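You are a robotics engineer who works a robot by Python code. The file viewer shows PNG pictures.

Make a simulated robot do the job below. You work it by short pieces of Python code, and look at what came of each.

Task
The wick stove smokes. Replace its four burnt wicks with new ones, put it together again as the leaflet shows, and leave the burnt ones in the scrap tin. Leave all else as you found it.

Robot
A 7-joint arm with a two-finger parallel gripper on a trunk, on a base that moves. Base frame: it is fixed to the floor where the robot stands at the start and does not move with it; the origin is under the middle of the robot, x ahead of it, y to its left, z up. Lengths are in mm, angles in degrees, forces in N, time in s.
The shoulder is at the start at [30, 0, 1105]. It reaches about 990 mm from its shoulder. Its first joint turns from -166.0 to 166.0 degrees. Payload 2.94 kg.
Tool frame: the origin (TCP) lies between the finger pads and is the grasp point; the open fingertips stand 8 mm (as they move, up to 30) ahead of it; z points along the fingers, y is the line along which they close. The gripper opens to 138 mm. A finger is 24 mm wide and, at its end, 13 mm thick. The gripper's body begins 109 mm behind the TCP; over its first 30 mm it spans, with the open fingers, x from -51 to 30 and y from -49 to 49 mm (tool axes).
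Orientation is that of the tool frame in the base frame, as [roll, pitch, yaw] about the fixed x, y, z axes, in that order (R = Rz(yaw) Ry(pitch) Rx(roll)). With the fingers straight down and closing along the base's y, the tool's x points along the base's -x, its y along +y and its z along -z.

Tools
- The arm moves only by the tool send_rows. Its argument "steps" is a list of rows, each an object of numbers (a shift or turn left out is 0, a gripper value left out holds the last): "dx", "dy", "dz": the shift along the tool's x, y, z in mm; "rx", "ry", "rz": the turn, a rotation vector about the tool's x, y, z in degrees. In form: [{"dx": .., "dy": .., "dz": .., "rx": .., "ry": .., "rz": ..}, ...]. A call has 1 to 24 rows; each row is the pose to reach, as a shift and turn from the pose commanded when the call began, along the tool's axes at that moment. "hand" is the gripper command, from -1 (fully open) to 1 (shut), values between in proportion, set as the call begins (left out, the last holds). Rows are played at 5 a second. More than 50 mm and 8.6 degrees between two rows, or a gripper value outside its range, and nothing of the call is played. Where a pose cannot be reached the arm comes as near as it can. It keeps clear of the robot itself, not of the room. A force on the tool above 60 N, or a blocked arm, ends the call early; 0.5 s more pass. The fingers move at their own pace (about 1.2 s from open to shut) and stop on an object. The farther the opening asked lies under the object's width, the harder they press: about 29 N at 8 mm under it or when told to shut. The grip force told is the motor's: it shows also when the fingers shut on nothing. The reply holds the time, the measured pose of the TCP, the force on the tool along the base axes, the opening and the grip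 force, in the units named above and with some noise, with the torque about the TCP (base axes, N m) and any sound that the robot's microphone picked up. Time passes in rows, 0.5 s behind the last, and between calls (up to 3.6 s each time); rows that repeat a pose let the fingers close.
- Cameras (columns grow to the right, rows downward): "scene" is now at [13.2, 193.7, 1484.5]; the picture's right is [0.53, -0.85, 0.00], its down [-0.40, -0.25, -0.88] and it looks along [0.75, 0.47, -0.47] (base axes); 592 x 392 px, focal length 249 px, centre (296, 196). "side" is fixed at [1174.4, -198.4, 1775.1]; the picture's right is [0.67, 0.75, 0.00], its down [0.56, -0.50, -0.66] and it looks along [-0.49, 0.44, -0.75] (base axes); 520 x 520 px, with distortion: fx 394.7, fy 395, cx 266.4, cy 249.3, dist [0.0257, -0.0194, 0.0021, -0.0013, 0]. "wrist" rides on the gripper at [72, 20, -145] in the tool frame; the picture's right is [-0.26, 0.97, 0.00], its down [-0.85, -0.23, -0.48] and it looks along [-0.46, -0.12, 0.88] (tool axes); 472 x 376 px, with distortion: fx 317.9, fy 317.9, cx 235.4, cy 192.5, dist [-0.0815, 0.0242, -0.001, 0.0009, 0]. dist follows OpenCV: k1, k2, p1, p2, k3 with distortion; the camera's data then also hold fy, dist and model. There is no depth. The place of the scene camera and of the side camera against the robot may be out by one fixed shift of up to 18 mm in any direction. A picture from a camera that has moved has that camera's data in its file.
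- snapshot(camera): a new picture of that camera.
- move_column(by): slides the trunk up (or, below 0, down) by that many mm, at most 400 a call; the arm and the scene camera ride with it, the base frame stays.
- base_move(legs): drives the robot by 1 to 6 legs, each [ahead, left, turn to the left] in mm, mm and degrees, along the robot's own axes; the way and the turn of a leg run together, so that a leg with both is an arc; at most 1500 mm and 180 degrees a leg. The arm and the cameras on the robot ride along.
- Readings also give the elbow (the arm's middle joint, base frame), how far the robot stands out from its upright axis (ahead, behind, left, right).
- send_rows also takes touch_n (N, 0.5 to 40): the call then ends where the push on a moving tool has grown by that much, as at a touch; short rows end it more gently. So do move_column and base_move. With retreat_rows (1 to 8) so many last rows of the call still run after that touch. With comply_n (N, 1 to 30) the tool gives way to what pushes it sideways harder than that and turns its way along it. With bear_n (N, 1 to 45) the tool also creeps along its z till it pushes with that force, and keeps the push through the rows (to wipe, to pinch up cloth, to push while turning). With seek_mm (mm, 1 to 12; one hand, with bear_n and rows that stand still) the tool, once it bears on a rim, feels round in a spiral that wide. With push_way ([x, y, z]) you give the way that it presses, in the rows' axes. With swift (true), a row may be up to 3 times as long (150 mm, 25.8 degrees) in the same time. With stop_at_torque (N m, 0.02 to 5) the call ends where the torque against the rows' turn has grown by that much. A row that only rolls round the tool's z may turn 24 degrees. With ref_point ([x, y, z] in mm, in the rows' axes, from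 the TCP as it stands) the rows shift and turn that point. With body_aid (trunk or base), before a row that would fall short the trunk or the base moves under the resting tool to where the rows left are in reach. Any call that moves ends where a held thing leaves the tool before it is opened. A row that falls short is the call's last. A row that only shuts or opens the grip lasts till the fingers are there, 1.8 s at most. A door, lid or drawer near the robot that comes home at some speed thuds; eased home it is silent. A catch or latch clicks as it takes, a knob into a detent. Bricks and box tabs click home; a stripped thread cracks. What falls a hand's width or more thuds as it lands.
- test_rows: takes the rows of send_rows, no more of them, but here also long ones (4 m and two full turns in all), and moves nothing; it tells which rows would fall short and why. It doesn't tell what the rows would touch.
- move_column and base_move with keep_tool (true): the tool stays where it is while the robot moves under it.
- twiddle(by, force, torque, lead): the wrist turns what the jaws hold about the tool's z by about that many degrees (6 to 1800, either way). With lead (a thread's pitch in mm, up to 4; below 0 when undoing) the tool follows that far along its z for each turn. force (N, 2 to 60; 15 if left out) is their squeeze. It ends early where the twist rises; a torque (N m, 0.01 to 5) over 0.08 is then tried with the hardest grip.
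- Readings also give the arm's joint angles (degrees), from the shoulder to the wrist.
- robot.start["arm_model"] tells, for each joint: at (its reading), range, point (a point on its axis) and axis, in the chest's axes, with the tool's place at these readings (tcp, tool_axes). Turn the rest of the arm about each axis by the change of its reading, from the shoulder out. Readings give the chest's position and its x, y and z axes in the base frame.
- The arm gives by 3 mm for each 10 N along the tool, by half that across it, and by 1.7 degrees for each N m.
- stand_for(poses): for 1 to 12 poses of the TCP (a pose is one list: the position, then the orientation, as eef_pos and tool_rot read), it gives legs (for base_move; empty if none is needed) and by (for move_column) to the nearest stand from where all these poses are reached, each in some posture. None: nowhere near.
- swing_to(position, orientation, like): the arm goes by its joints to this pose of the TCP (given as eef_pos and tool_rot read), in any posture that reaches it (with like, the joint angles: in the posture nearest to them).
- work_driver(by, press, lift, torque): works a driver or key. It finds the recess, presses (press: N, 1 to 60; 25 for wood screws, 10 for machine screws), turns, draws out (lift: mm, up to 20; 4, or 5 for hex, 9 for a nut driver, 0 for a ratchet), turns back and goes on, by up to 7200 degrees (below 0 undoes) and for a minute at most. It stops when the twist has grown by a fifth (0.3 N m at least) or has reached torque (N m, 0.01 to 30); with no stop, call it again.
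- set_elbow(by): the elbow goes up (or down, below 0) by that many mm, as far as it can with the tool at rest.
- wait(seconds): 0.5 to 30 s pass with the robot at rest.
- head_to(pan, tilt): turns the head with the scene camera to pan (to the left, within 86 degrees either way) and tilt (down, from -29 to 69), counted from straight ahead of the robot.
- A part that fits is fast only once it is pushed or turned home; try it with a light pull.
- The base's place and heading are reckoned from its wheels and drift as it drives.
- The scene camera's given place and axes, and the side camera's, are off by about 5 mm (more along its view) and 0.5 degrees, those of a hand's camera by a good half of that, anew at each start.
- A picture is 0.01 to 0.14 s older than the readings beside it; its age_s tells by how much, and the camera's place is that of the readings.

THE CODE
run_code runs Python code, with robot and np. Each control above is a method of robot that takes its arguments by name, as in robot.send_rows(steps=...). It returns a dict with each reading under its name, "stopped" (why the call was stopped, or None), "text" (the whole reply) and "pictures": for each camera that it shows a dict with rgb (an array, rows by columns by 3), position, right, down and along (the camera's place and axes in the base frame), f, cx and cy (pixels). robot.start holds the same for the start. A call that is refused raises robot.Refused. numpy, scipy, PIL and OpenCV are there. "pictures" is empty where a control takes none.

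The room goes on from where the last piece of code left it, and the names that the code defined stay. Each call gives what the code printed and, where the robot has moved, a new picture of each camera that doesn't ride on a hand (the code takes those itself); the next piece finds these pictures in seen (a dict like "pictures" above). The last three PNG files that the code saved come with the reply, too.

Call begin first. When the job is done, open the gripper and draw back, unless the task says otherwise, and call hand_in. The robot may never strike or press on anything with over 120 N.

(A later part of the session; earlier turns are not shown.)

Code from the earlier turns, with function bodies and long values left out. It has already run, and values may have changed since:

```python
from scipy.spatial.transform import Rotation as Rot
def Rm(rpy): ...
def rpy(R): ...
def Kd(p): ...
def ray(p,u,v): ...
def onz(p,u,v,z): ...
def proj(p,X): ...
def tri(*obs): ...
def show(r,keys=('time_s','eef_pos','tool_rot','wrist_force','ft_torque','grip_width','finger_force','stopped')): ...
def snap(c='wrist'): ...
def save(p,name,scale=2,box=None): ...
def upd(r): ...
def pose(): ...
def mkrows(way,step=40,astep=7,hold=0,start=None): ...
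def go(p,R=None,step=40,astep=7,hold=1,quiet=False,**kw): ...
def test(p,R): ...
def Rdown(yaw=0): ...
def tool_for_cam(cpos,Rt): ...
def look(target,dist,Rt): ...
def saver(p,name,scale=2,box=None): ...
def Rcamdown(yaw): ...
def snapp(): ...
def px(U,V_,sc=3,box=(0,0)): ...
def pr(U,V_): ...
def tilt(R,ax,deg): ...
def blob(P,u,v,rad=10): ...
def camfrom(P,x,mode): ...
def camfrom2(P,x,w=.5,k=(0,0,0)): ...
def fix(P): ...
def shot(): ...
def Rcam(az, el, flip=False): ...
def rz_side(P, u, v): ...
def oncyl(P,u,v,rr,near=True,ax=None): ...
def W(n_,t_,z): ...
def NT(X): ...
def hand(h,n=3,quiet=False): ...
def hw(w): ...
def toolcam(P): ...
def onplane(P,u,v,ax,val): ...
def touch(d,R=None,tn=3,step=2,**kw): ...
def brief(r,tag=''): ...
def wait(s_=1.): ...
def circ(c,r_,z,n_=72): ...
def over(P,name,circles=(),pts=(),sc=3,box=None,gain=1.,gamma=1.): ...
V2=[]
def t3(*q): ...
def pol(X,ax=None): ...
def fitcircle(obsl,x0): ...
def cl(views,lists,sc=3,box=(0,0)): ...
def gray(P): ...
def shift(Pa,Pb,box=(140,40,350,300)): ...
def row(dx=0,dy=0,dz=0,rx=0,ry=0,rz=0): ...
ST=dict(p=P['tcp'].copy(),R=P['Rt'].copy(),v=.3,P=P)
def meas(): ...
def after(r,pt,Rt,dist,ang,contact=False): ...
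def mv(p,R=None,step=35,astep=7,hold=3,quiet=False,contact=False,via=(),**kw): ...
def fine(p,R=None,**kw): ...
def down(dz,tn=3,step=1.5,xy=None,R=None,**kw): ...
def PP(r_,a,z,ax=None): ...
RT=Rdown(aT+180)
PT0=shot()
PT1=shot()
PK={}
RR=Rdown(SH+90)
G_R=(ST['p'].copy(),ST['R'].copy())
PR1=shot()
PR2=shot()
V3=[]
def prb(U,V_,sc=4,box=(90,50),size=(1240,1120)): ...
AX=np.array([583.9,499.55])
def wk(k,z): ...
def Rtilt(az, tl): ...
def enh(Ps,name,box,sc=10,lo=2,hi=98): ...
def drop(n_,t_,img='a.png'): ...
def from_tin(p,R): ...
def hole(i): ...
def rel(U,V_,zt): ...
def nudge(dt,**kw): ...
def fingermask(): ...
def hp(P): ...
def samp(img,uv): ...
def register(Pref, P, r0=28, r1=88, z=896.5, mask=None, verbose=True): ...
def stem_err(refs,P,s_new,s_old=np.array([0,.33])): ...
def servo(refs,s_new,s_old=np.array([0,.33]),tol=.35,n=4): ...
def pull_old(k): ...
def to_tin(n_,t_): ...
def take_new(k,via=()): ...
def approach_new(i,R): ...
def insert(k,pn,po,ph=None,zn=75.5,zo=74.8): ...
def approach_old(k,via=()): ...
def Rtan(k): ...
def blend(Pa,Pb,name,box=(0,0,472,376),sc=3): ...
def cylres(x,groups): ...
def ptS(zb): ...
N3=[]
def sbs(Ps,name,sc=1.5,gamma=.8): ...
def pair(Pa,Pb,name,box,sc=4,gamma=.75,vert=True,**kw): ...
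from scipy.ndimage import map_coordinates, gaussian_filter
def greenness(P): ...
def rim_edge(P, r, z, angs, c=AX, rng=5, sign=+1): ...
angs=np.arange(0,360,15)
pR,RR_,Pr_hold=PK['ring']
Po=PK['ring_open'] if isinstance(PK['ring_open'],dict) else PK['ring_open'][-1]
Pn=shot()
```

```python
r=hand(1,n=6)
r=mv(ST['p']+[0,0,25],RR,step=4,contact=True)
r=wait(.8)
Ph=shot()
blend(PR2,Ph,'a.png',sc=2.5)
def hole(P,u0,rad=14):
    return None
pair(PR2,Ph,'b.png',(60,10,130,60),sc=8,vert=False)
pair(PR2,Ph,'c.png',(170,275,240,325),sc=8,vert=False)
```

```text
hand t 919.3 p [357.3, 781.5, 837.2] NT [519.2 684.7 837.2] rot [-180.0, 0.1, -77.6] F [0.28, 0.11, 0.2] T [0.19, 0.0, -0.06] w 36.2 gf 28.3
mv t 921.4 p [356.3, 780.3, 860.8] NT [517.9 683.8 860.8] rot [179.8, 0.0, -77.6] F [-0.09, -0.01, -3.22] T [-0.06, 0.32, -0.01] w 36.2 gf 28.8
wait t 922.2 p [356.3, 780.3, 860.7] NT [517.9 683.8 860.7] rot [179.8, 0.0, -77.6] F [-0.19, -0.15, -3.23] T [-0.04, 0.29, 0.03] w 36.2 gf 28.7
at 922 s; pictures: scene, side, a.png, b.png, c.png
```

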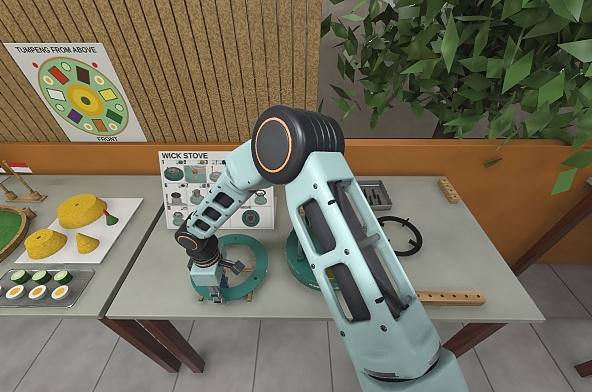

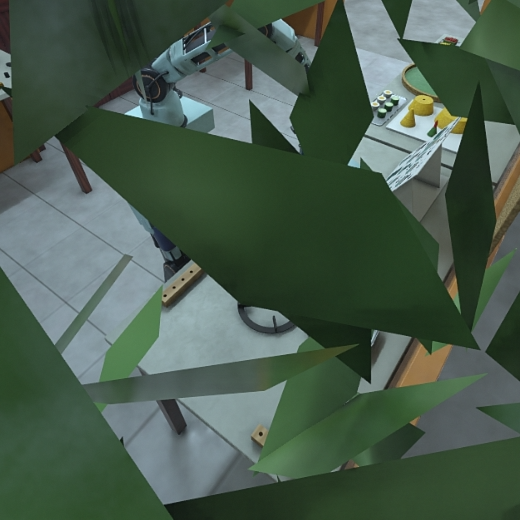

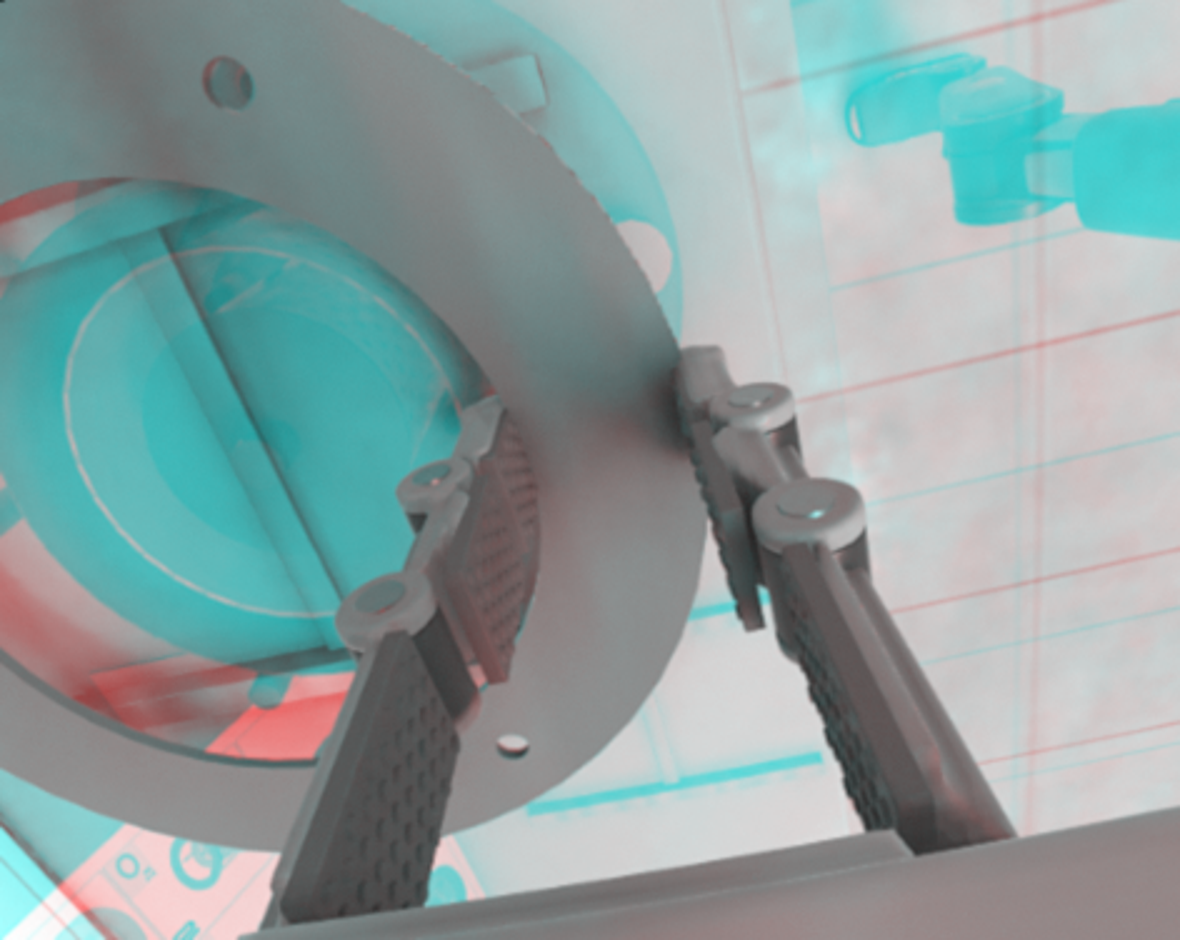

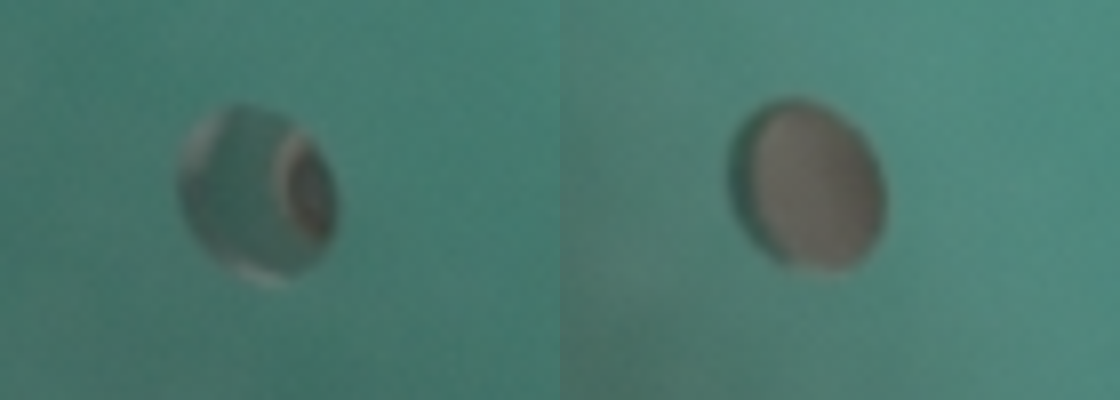

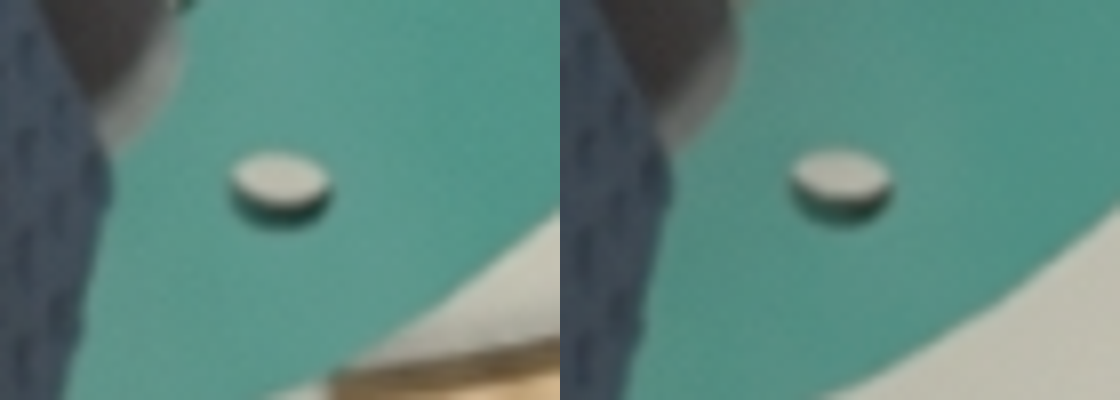

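```python
print(PR1['tcp'],PR1['pose'][0],Rot.from_matrix(PR1['pose'][1]).as_euler('xyz',degrees=True));print(PR2['tcp'],PR2['pose'][0],Rot.from_matrix(PR2['pose'][1]).as_euler('xyz',degrees=True))
r=mv([pR[0],pR[1],1092],RR,step=22)
r=mv([G_R[0][0],G_R[0][1],1090],RR,step=22)
r=fine([PR2['tcp'][0],PR2['tcp'][1],PR2['tcp'][2]],RR,step=6)
Pn=shot()
blend(PR2,Pn,'a.png',sc=2.5)
pair(PR2,Pn,'b.png',(60,10,130,60),sc=8,vert=False)
```

```text
[ 483.09  477.63 1039.36] [ 483.1  478.  1040.1] [179.9  -0.2 -77.8]
[ 482.86  478.12 1059.56] [ 482.7  478.4 1059.7] [179.8   0.  -77.7]
mv t 925.1 p [356.4, 779.4, 1091.0] NT [ 517.8  682.9 1091. ] rot [-179.9, -0.1, -77.7] F [0.15, 0.0, -2.52] T [-0.09, 0.29, -0.01] w 36.2 gf 29.1
mv t 928.8 p [482.6, 479.0, 1088.6] NT [ 575.5  362.2 1088.6] rot [-180.0, -0.1, -77.9] F [-0.03, -0.05, -2.96] T [-0.1, 0.32, 0.01] w 36.2 gf 28.9
fine t 931.4 p [481.6, 477.3, 1059.5] NT [ 574.1  360.7 1059.5] rot [180.0, 0.3, -77.6] F [-0.25, 0.05, -3.07] T [-0.05, 0.24, -0.01] w 36.2 gf 29.1
     est [ 482.6   477.89 1059.63] blend [ 482.11  477.47 1059.76]
at 931 s; pictures: scene, side, a.png, b.png
```

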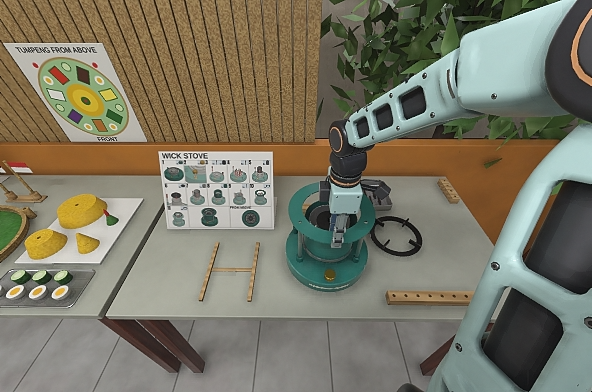

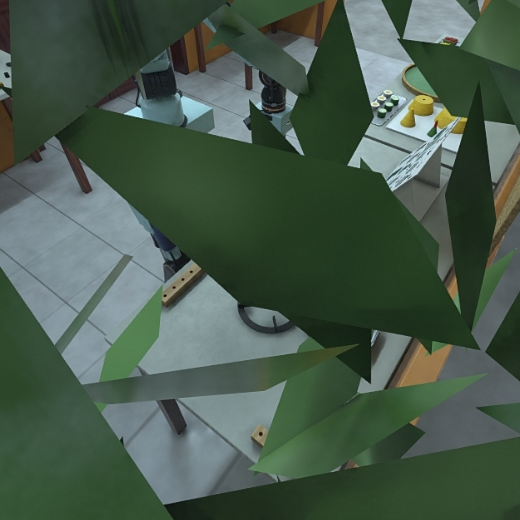

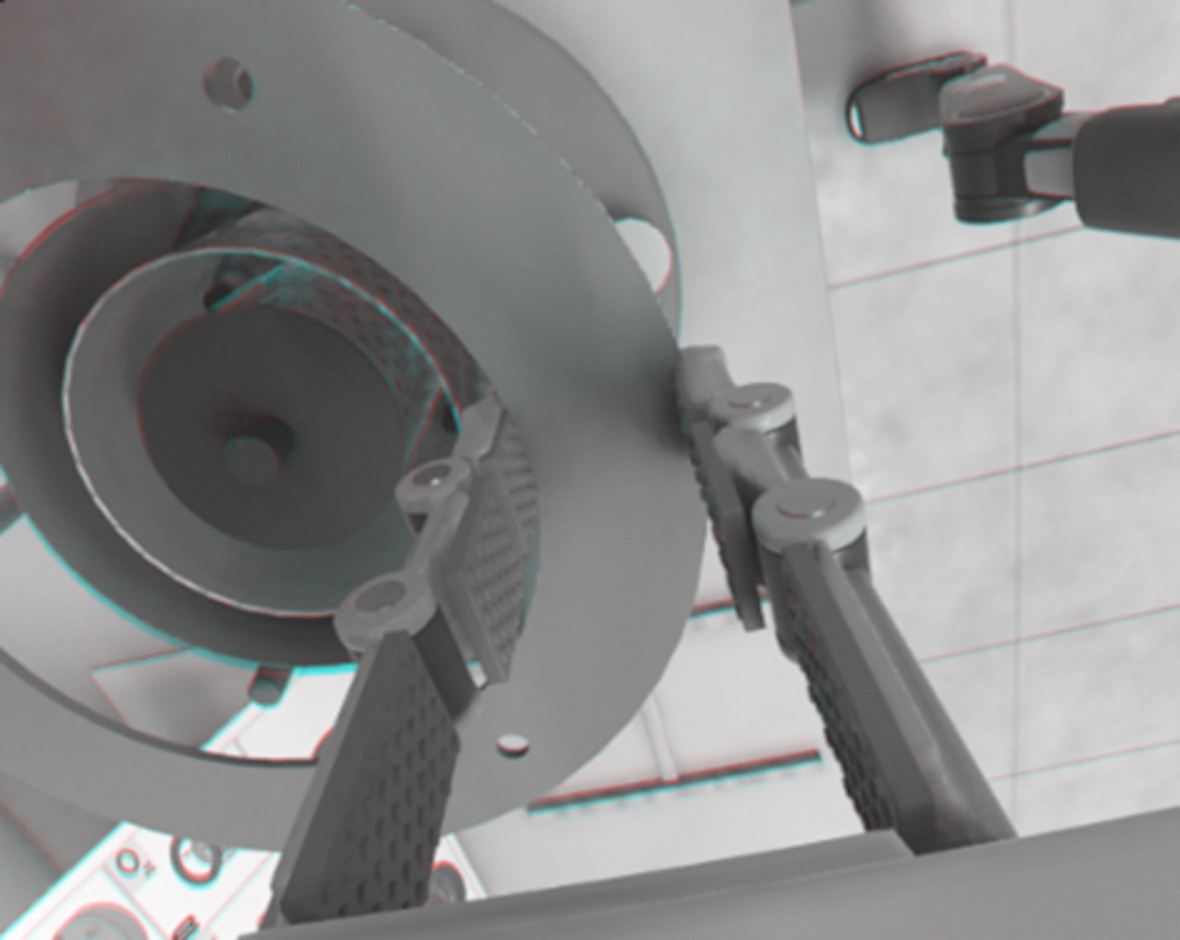

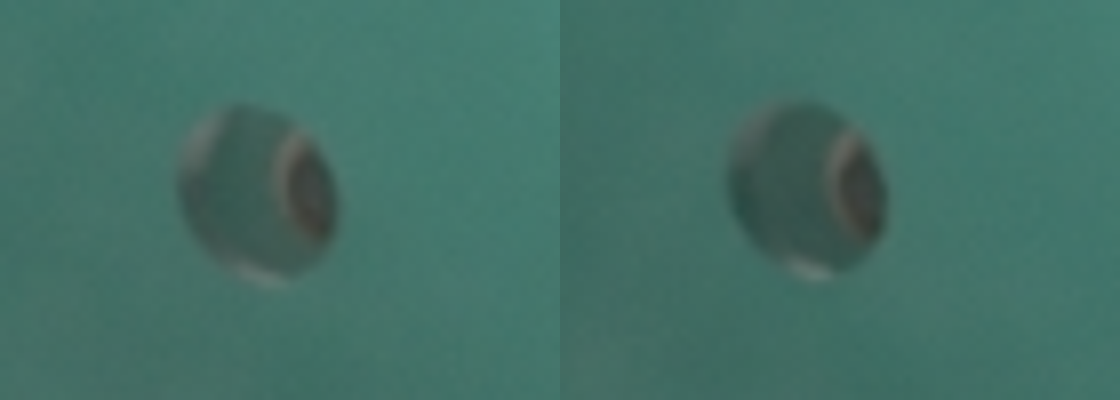

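```python
r=mv([483.0,477.8,1047],RR,step=1.5,touch_n=3)
Pa=shot()
if not r['stopped']:
    r=mv([483.0,477.8,1039.5],RR,step=1.0,touch_n=3,contact=True)
r=wait(.8)
Pn=shot();print(Pn['tcp'])
blend(PR1,Pn,'a.png',sc=2.5)
sbs([Pa,Pn],'b.png')
```

```text
mv t 933.9 p [483.7, 477.4, 1049.8] NT [ 576.2  360.4 1049.8] rot [180.0, 0.3, -77.6] F [-1.0, -0.3, -2.9] T [-0.05, 0.33, -0.05] w 36.2 gf 28.4
   > stopped in row 10: the force on the tool changed by as much as was asked; the commanded pose now lies on the row's line, as far along as the tool got
wait t 934.7 p [483.7, 477.4, 1049.9] NT [ 576.2  360.4 1049.9] rot [180.0, 0.3, -77.6] F [-0.44, -0.01, -3.06] T [-0.05, 0.3, -0.04] w 36.2 gf 29.2
[ 484.07  477.21 1049.15]
at 935 s; pictures: scene, side, a.png, b.png
```

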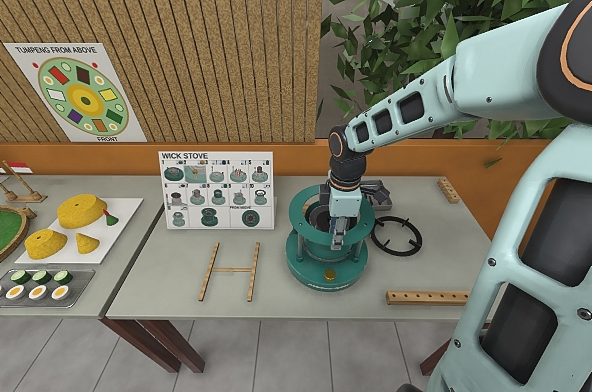

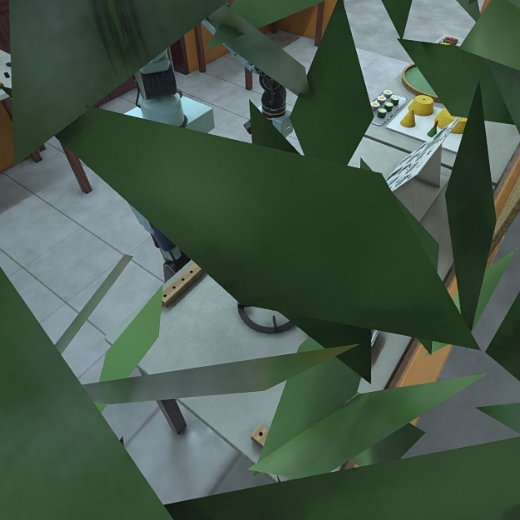

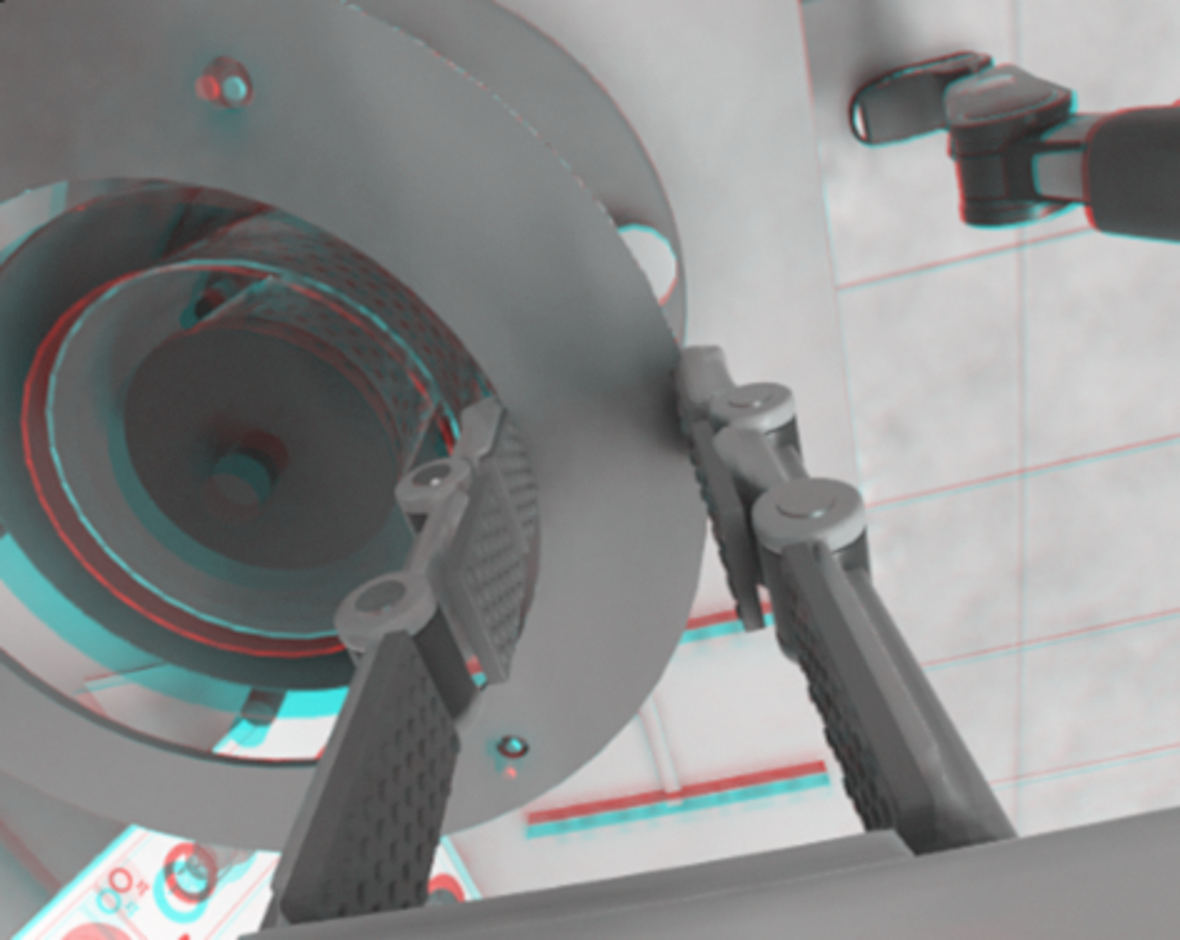

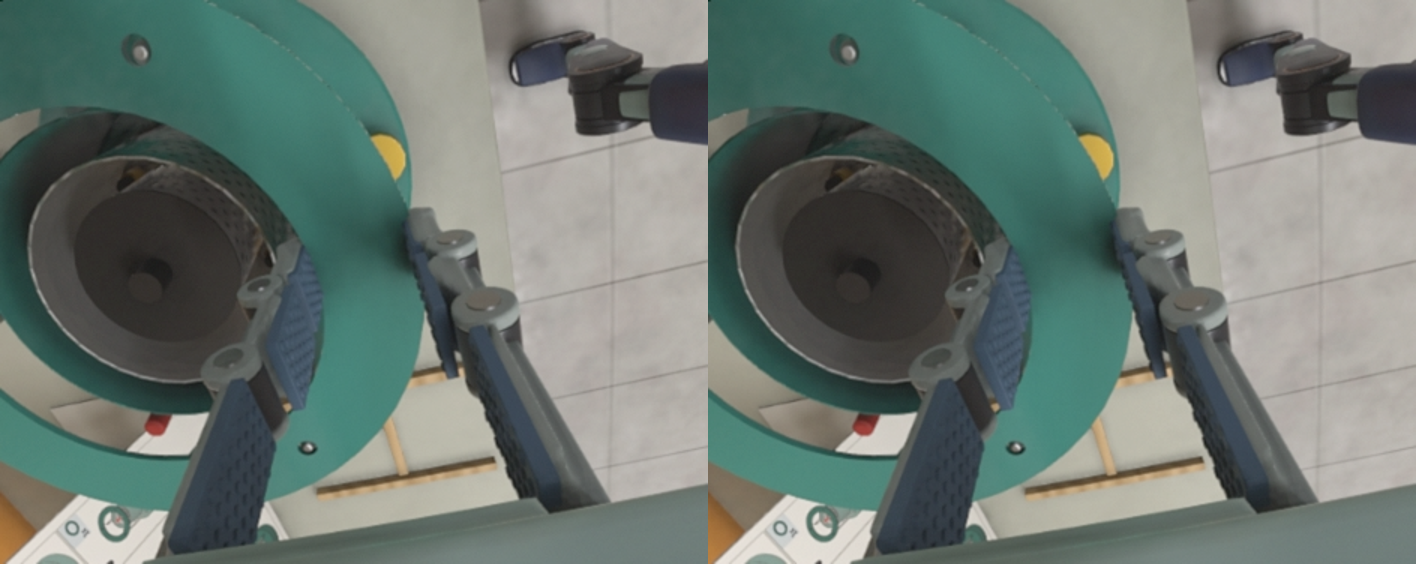

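```python
print(ST['p'])
r=mv(ST['p']+[-0.9,0.3,0],RR,step=1,contact=True)
r=mv(ST['p']+[0,0,-5],RR,step=.7,touch_n=4,contact=True)
r=wait(.6)
Pa=shot()
if not r['stopped']:
    r=mv([ST['p'][0],ST['p'][1],1039.3],RR,step=.7,touch_n=4,contact=True)
r=wait(.8)
Pn=shot();print(Pn['tcp'])
blend(PR1,Pn,'a.png',sc=2.5)
sbs([PR1,Pn],'b.png')
```

```text
[ 484.12  477.21 1049.1 ]
mv t 935.5 p [483.2, 477.7, 1050.0] NT [ 575.8  360.8 1050. ] rot [-180.0, -0.3, -77.7] F [0.56, 0.47, -2.71] T [-0.01, 0.3, -0.02] w 36.2 gf 29.6
mv t 937.9 p [483.2, 477.2, 1044.0] NT [ 575.7  360.3 1044. ] rot [-180.0, -0.3, -77.7] F [0.42, 0.46, -2.97] T [-0.03, 0.25, -0.01] w 36.2 gf 29.2
wait t 938.5 p [483.2, 477.3, 1044.1] NT [ 575.7  360.4 1044.1] rot [-180.0, -0.3, -77.7] F [0.61, 0.33, -2.79] T [-0.06, 0.3, -0.07] w 36.2 gf 28.8
mv t 940.7 p [482.2, 476.2, 1039.8] NT [ 574.5  359.5 1039.8] rot [-180.0, -0.3, -77.7] F [0.83, 0.93, -2.94] T [-0.06, 0.26, -0.07] w 36.2 gf 28.5
wait t 941.5 p [482.2, 476.2, 1039.8] NT [ 574.5  359.5 1039.8] rot [-180.0, -0.3, -77.7] F [0.84, 0.67, -2.82] T [-0.04, 0.32, -0.05] w 36.2 gf 28.9
[ 482.34  476.89 1039.59]
at 942 s; pictures: scene, side, a.png, b.png
```

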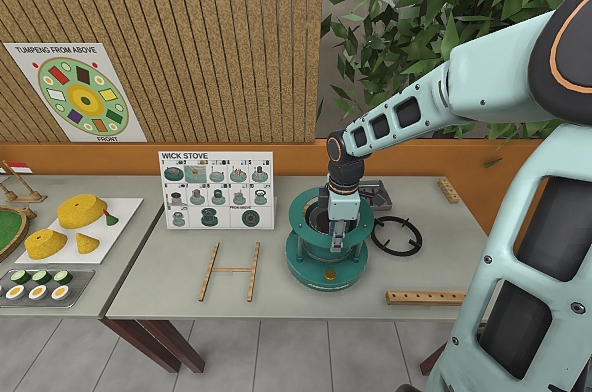

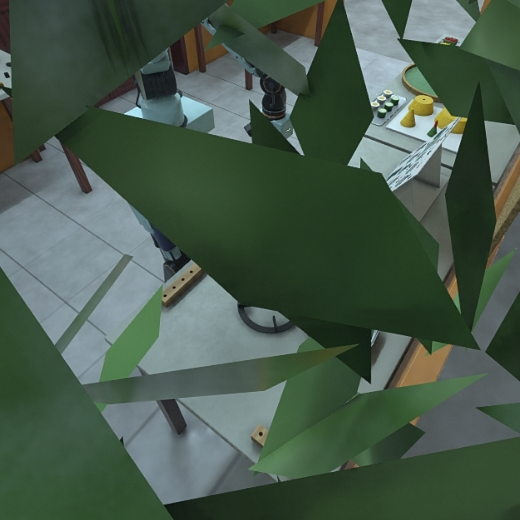

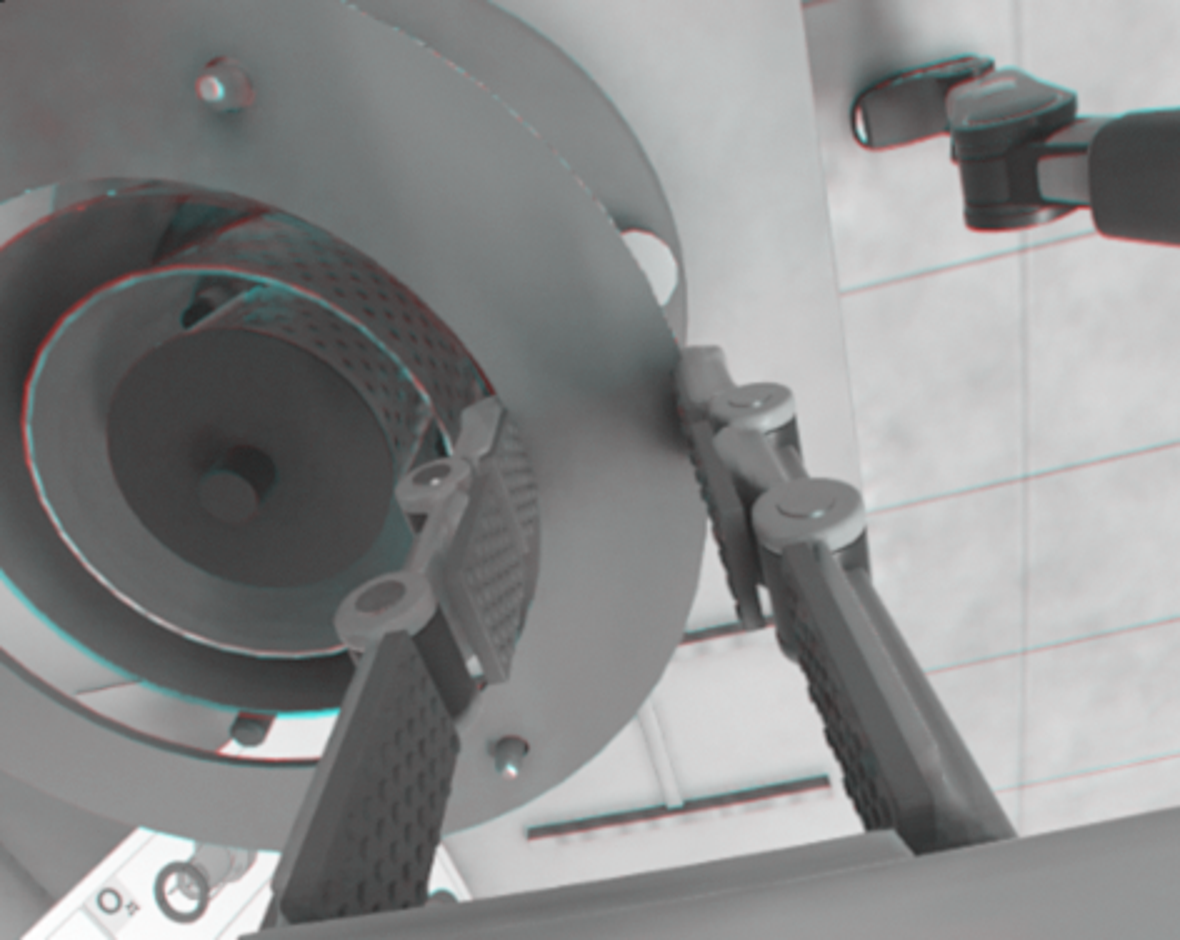

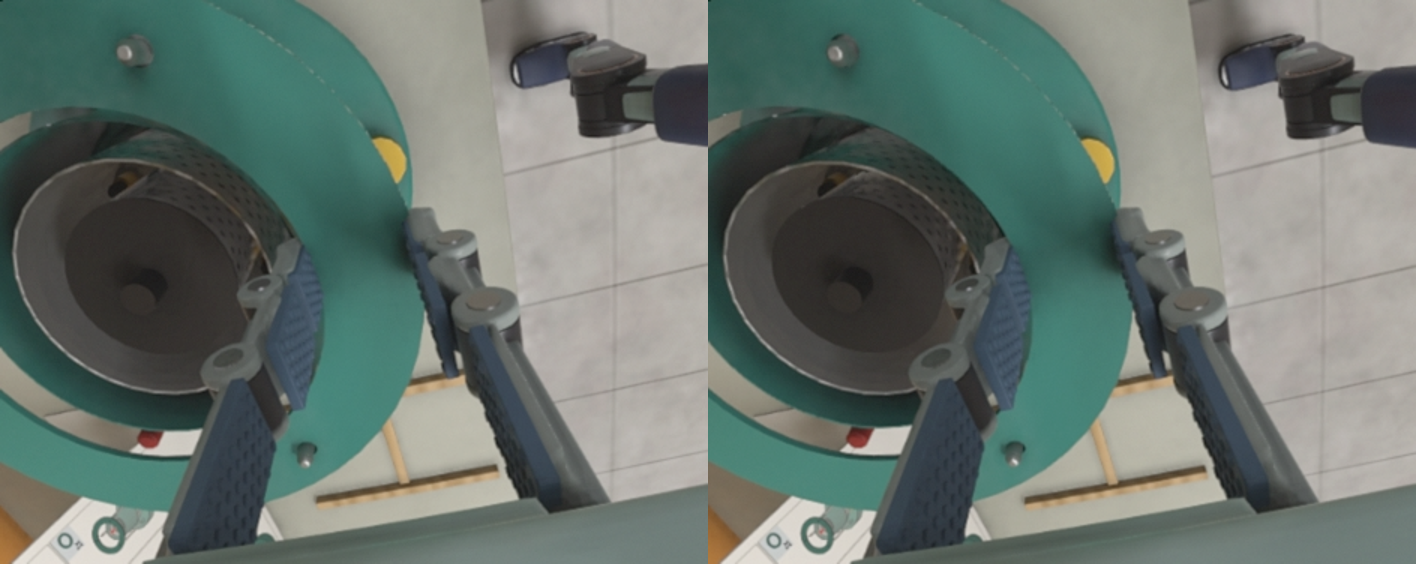

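```python
r=mv(ST['p']+[0.4,0.4,-1.2],RR,step=.4,touch_n=3,contact=True)
r=wait(.8)
```

```text
mv t 943.1 p [481.7, 478.2, 1039.4] NT [ 574.4  361.6 1039.4] rot [-180.0, -0.2, -77.7] F [0.33, 0.07, -2.43] T [0.0, 0.28, -0.04] w 36.2 gf 28.6
wait t 943.9 p [481.7, 478.2, 1039.4] NT [ 574.4  361.6 1039.4] rot [-180.0, -0.2, -77.7] F [0.23, 0.19, -2.36] T [-0.03, 0.26, -0.05] w 36.2 gf 28.8
at 944 s; pictures: scene, side
```

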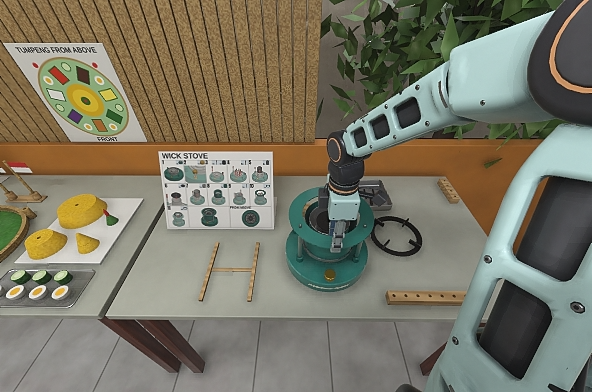

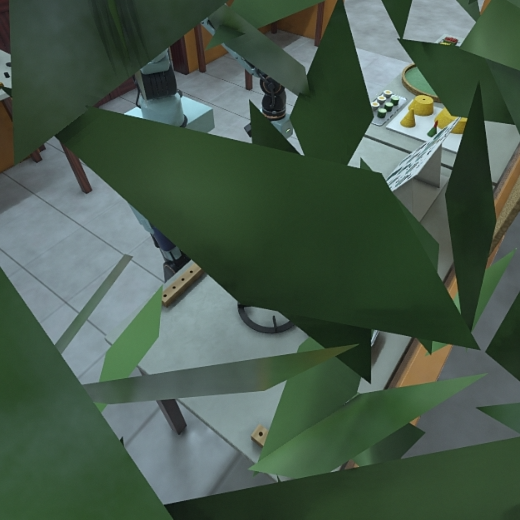

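```python
def Fz(r):
    import re
    m=re.search(r'mean force: \[([^\]]*)\]',r['text']);return [float(x) for x in m.group(1).split(',')]
for i in range(3):
    r=mv(ST['p']+[0,0,-0.9],RR,step=.4,touch_n=3,contact=True)
    r=wait(.7)
    if Fz(r)[2]>-1.0: break
print(ST['p'])
```

```text
mv t 945.3 p [481.8, 477.3, 1038.6] NT [ 574.3  360.7 1038.6] rot [-179.8, 0.0, -77.7] F [-0.31, 0.22, -0.25] T [0.1, 0.21, 0.04] w 36.2 gf 28.9
wait t 946.0 p [481.8, 477.3, 1038.6] NT [ 574.3  360.7 1038.6] rot [-179.8, 0.0, -77.7] F [0.27, -0.33, 0.02] T [0.11, 0.2, -0.05] w 36.2 gf 28.7
[ 483.62  477.91 1037.2 ]
at 946 s; pictures: scene, side
```

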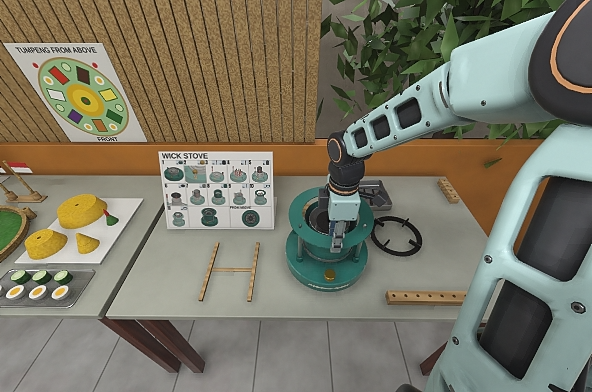

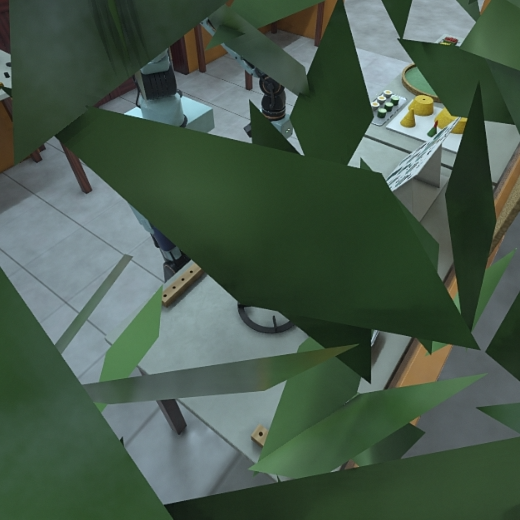

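```python
r=hand(hw(52),n=5)
Pa=shot()
r=mv(ST['p']+[0,0,30],RR,step=4,touch_n=4,contact=True)
r=mv([ST['p'][0],ST['p'][1],1112],RR,step=15)
r=hand(hw(100),n=4)
N2=[]
for Pr in (V2[2],V2[1]):
    r=fine(Pr['tcp'],Pr['Rt'])
    N2.append(shot())
sbs([V2[2],N2[0]],'a.png');sbs([V2[1],N2[1]],'b.png')
blend(V2[2],N2[0],'c.png',sc=2.5)
```

```text
hand t 947.4 p [482.0, 477.7, 1037.6] NT [ 574.6  361.1 1037.6] rot [-179.8, 0.0, -77.7] F [0.06, 0.07, 0.04] T [-0.01, 0.02, 0.0] w 52.1 gf 0.0
mv t 949.8 p [482.2, 477.3, 1068.0] NT [ 574.7  360.6 1068. ] rot [-179.8, 0.0, -77.7] F [0.09, -0.21, -0.01] T [0.02, 0.01, -0.04] w 52.1 gf 0.0
mv t 951.1 p [483.8, 477.5, 1111.8] NT [ 576.3  360.5 1111.8] rot [-179.8, 0.0, -77.7] F [0.09, 0.03, 0.41] T [0.03, 0.03, 0.01] w 52.1 gf 0.1
hand t 952.7 p [483.8, 477.6, 1111.7] NT [ 576.3  360.6 1111.7] rot [-179.8, 0.0, -77.7] F [-0.03, -0.01, 0.21] T [0.0, 0.01, -0.01] w 99.8 gf 0.0
fine t 954.9 p [574.9, 446.2, 1112.1] NT [ 658.4  310.  1112.1] rot [179.9, 0.2, -85.1] F [0.23, 0.25, -0.42] T [-0.02, 0.05, 0.0] w 99.8 gf 0.1
     est [ 575.68  446.71 1111.83] blend [ 575.45  446.37 1112.24]
fine t 958.5 p [532.8, 486.5, 1111.5] NT [ 626.1  358.6 1111.5] rot [179.8, 0.0, -152.0] F [0.31, -0.06, -0.22] T [0.01, 0.01, 0.01] w 99.8 gf 0.1
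     est [ 533.54  486.69 1111.37] blend [ 533.65  486.38 1110.99]
at 959 s; pictures: scene, side, a.png, b.png, c.png
```

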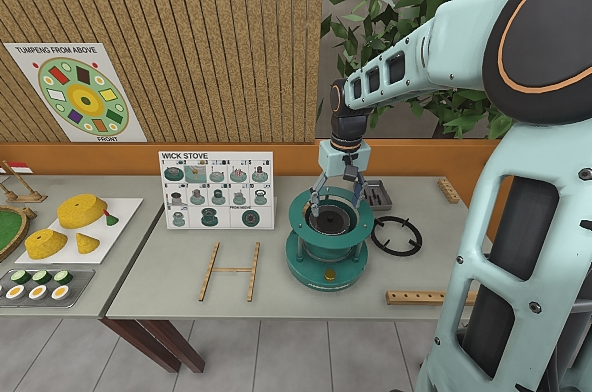

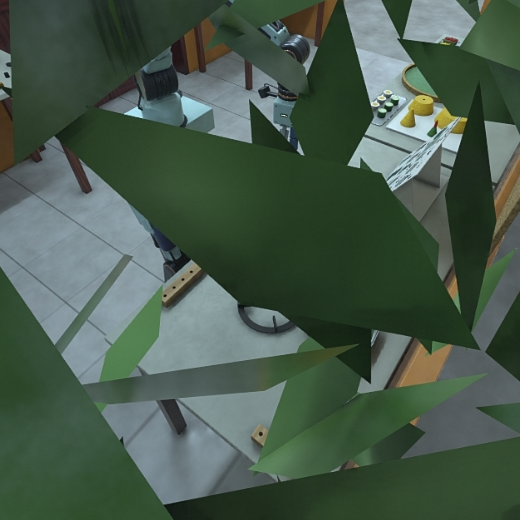

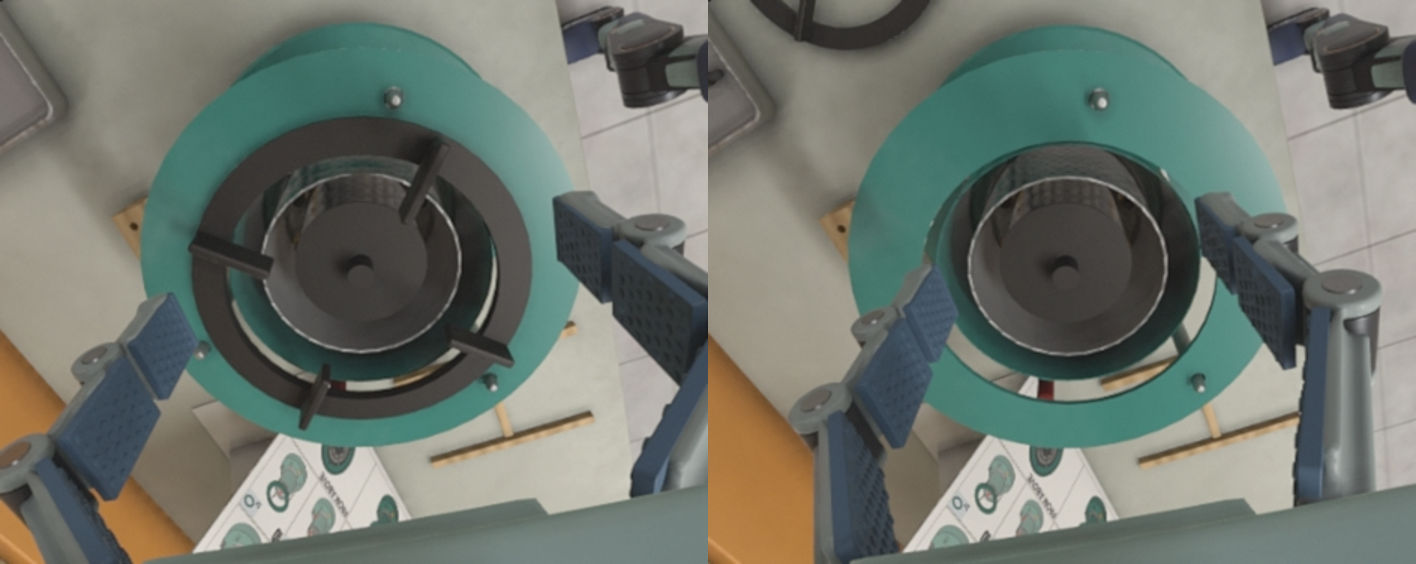

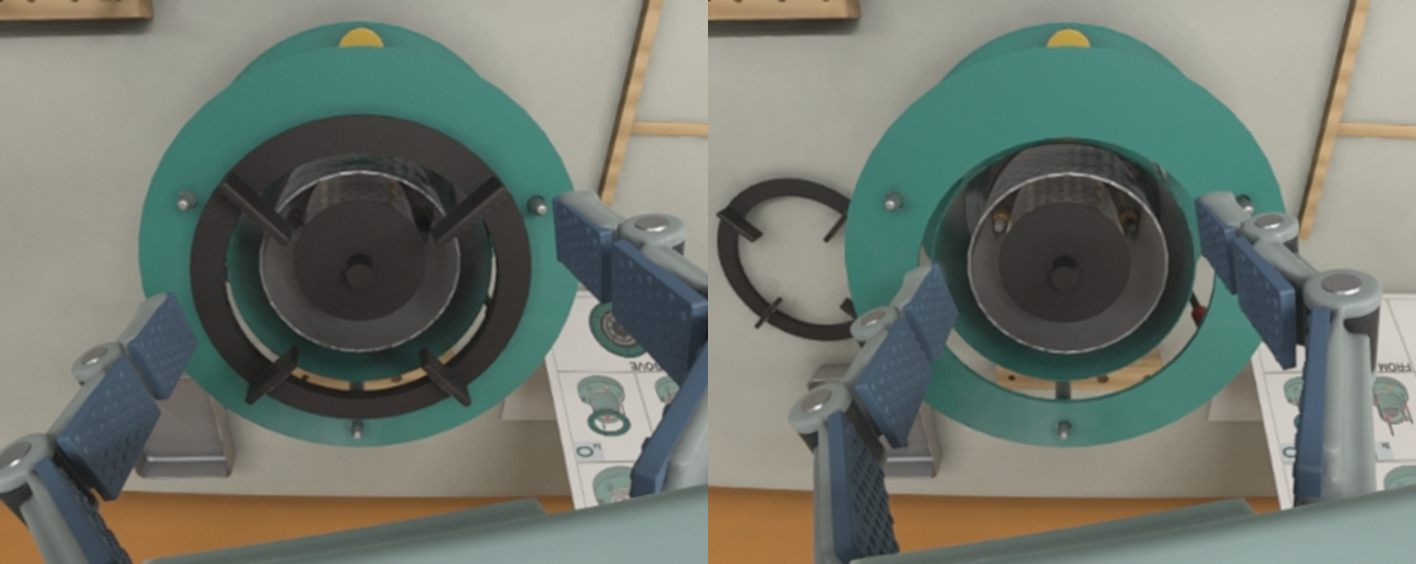

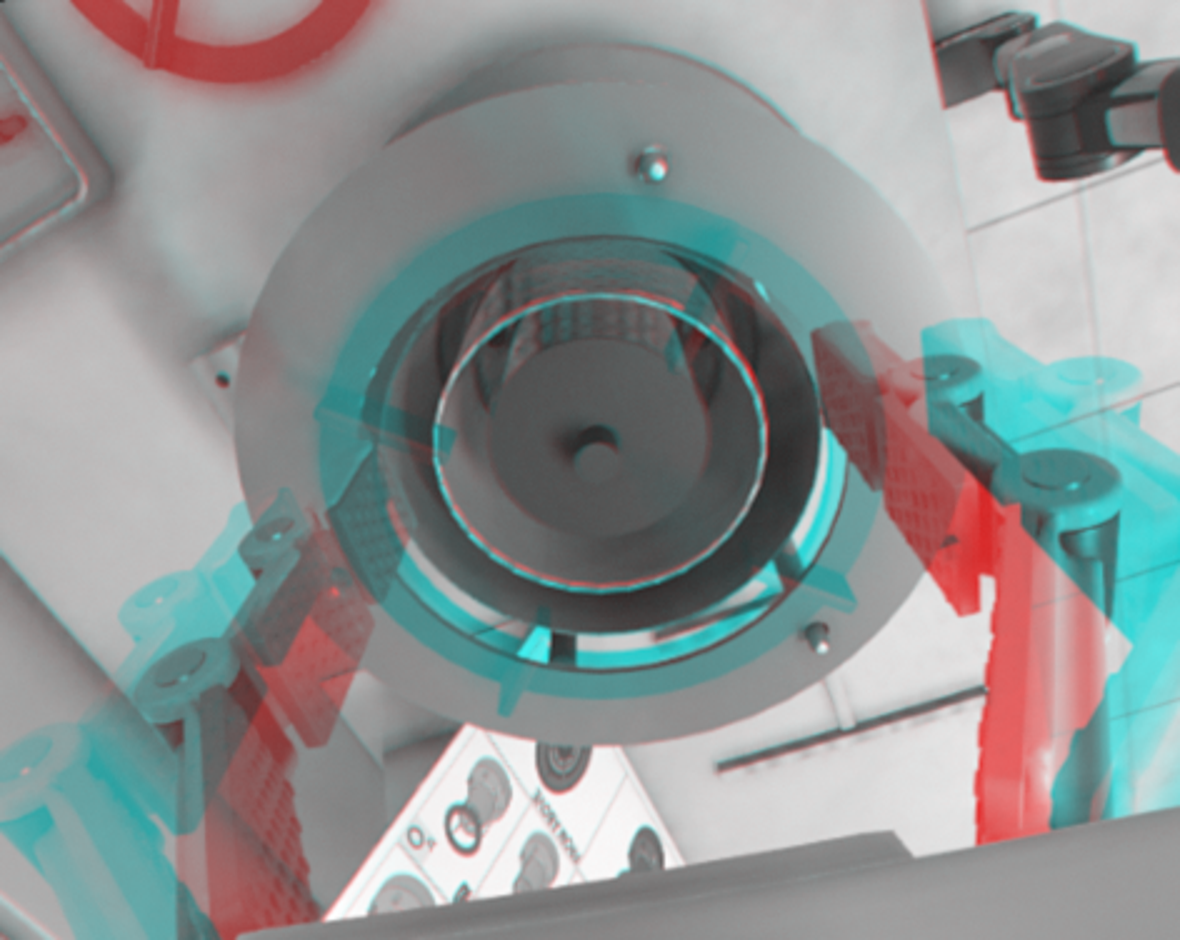

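```python
pT,RT_,Pt_hold=PK['trivet']
r=mv([pT[0],pT[1],1112],RT)
r=hand(hw(20),n=5)
r=mv([pT[0],pT[1],900],RT)
r=fine([pT[0],pT[1],866],RT,step=8)
Pn=shot()
sbs([Pt_hold,Pn],'a.png')
sbs([PT0,PT1],'b.png')
```

```text
mv t 961.3 p [688.3, 186.6, 1109.8] NT [ 712.4   32.  1109.8] rot [179.8, 0.0, -122.7] F [0.09, -0.51, 0.07] T [0.0, 0.01, 0.0] w 99.8 gf 0.1
hand t 963.0 p [687.0, 187.5, 1110.0] NT [ 711.4   33.1 1110. ] rot [179.8, 0.0, -122.7] F [0.17, -0.19, 0.02] T [0.01, -0.03, 0.01] w 20.0 gf 0.0
mv t 965.1 p [688.9, 184.4, 901.0] NT [712.5  29.7 901. ] rot [179.8, 0.0, -122.7] F [0.19, 0.07, -0.6] T [-0.02, 0.02, -0.01] w 20.0 gf 0.0
fine t 967.7 p [688.4, 186.2, 867.0] NT [712.4  31.5 867. ] rot [-179.9, -0.2, -122.7] F [0.12, 0.09, 0.0] T [-0.02, 0.01, 0.04] w 20.0 gf 0.1
     est [688.36 185.74 866.28] blend [688.93 186.02 866.81]
at 968 s; pictures: scene, side, a.png, b.png
```

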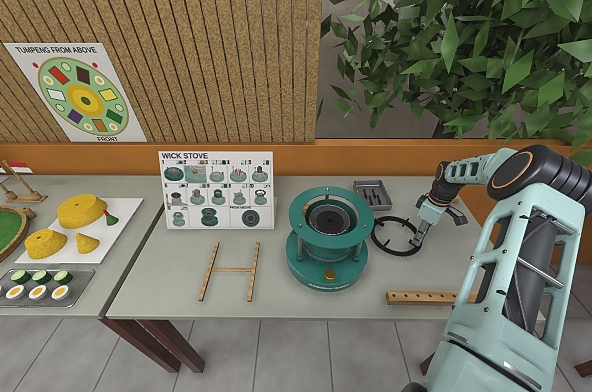

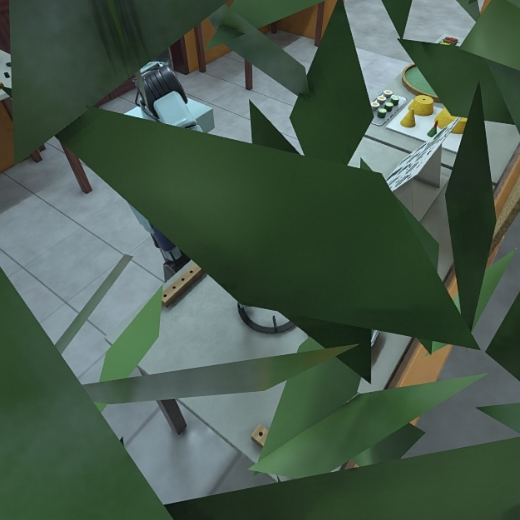

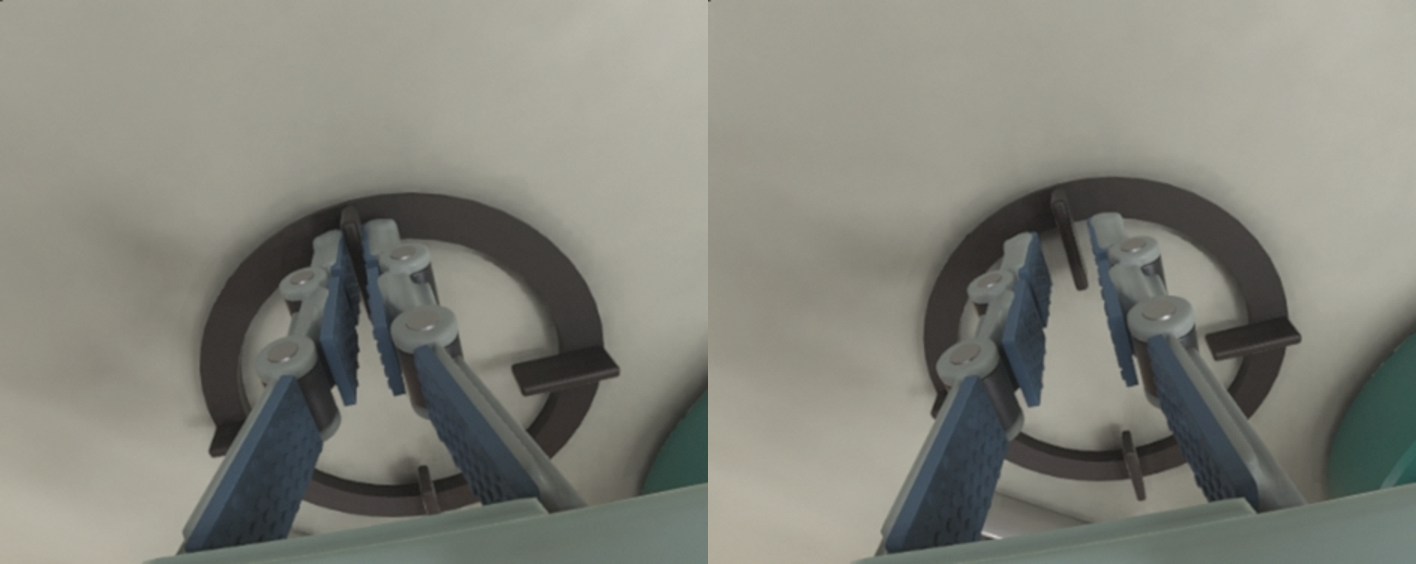

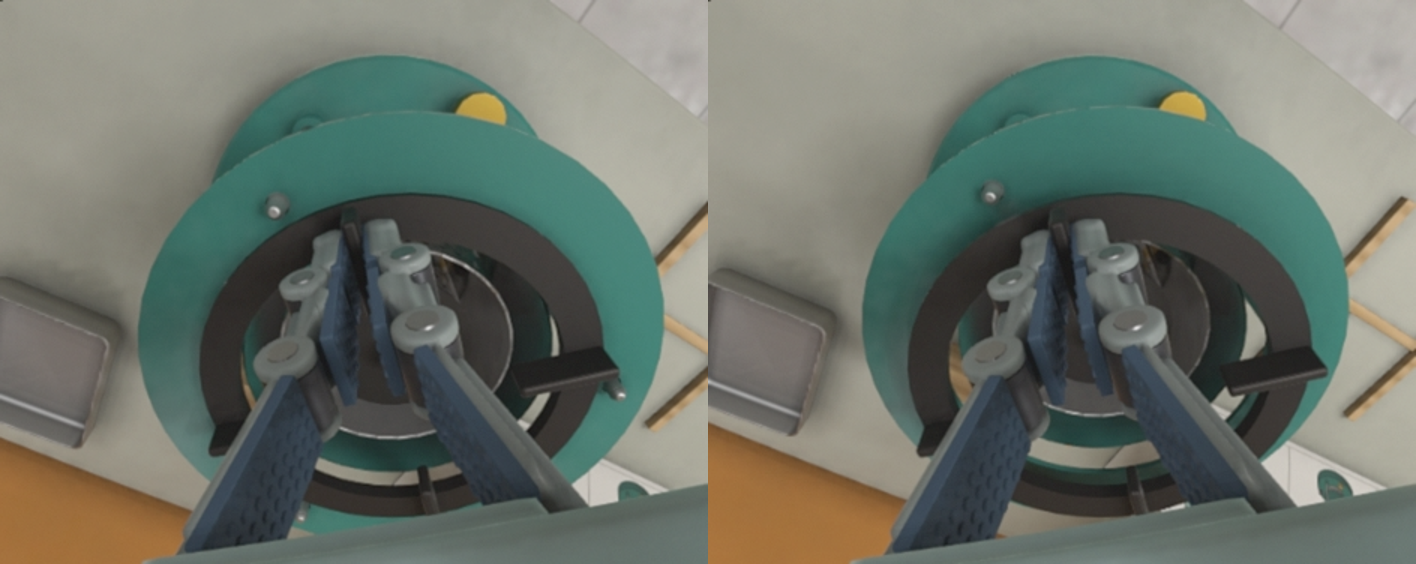

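```python
r=mv([687.9,185.5,839.8],RT,step=3,touch_n=4)
Pn=shot();print(Pn['tcp'],ST['p'])
blend(Pt_hold,Pn,'a.png',sc=3.5,box=(110,110,440,360))
```

```text
mv t 970.3 p [687.6, 185.3, 841.2] NT [711.5  30.8 841.2] rot [-179.9, -0.2, -122.7] F [-0.14, 0.34, -0.06] T [-0.01, -0.03, 0.01] w 20.0 gf 0.0
[688.06 184.64 840.46] [687.95 185.24 840.  ]
at 970 s; pictures: scene, side, a.png
```

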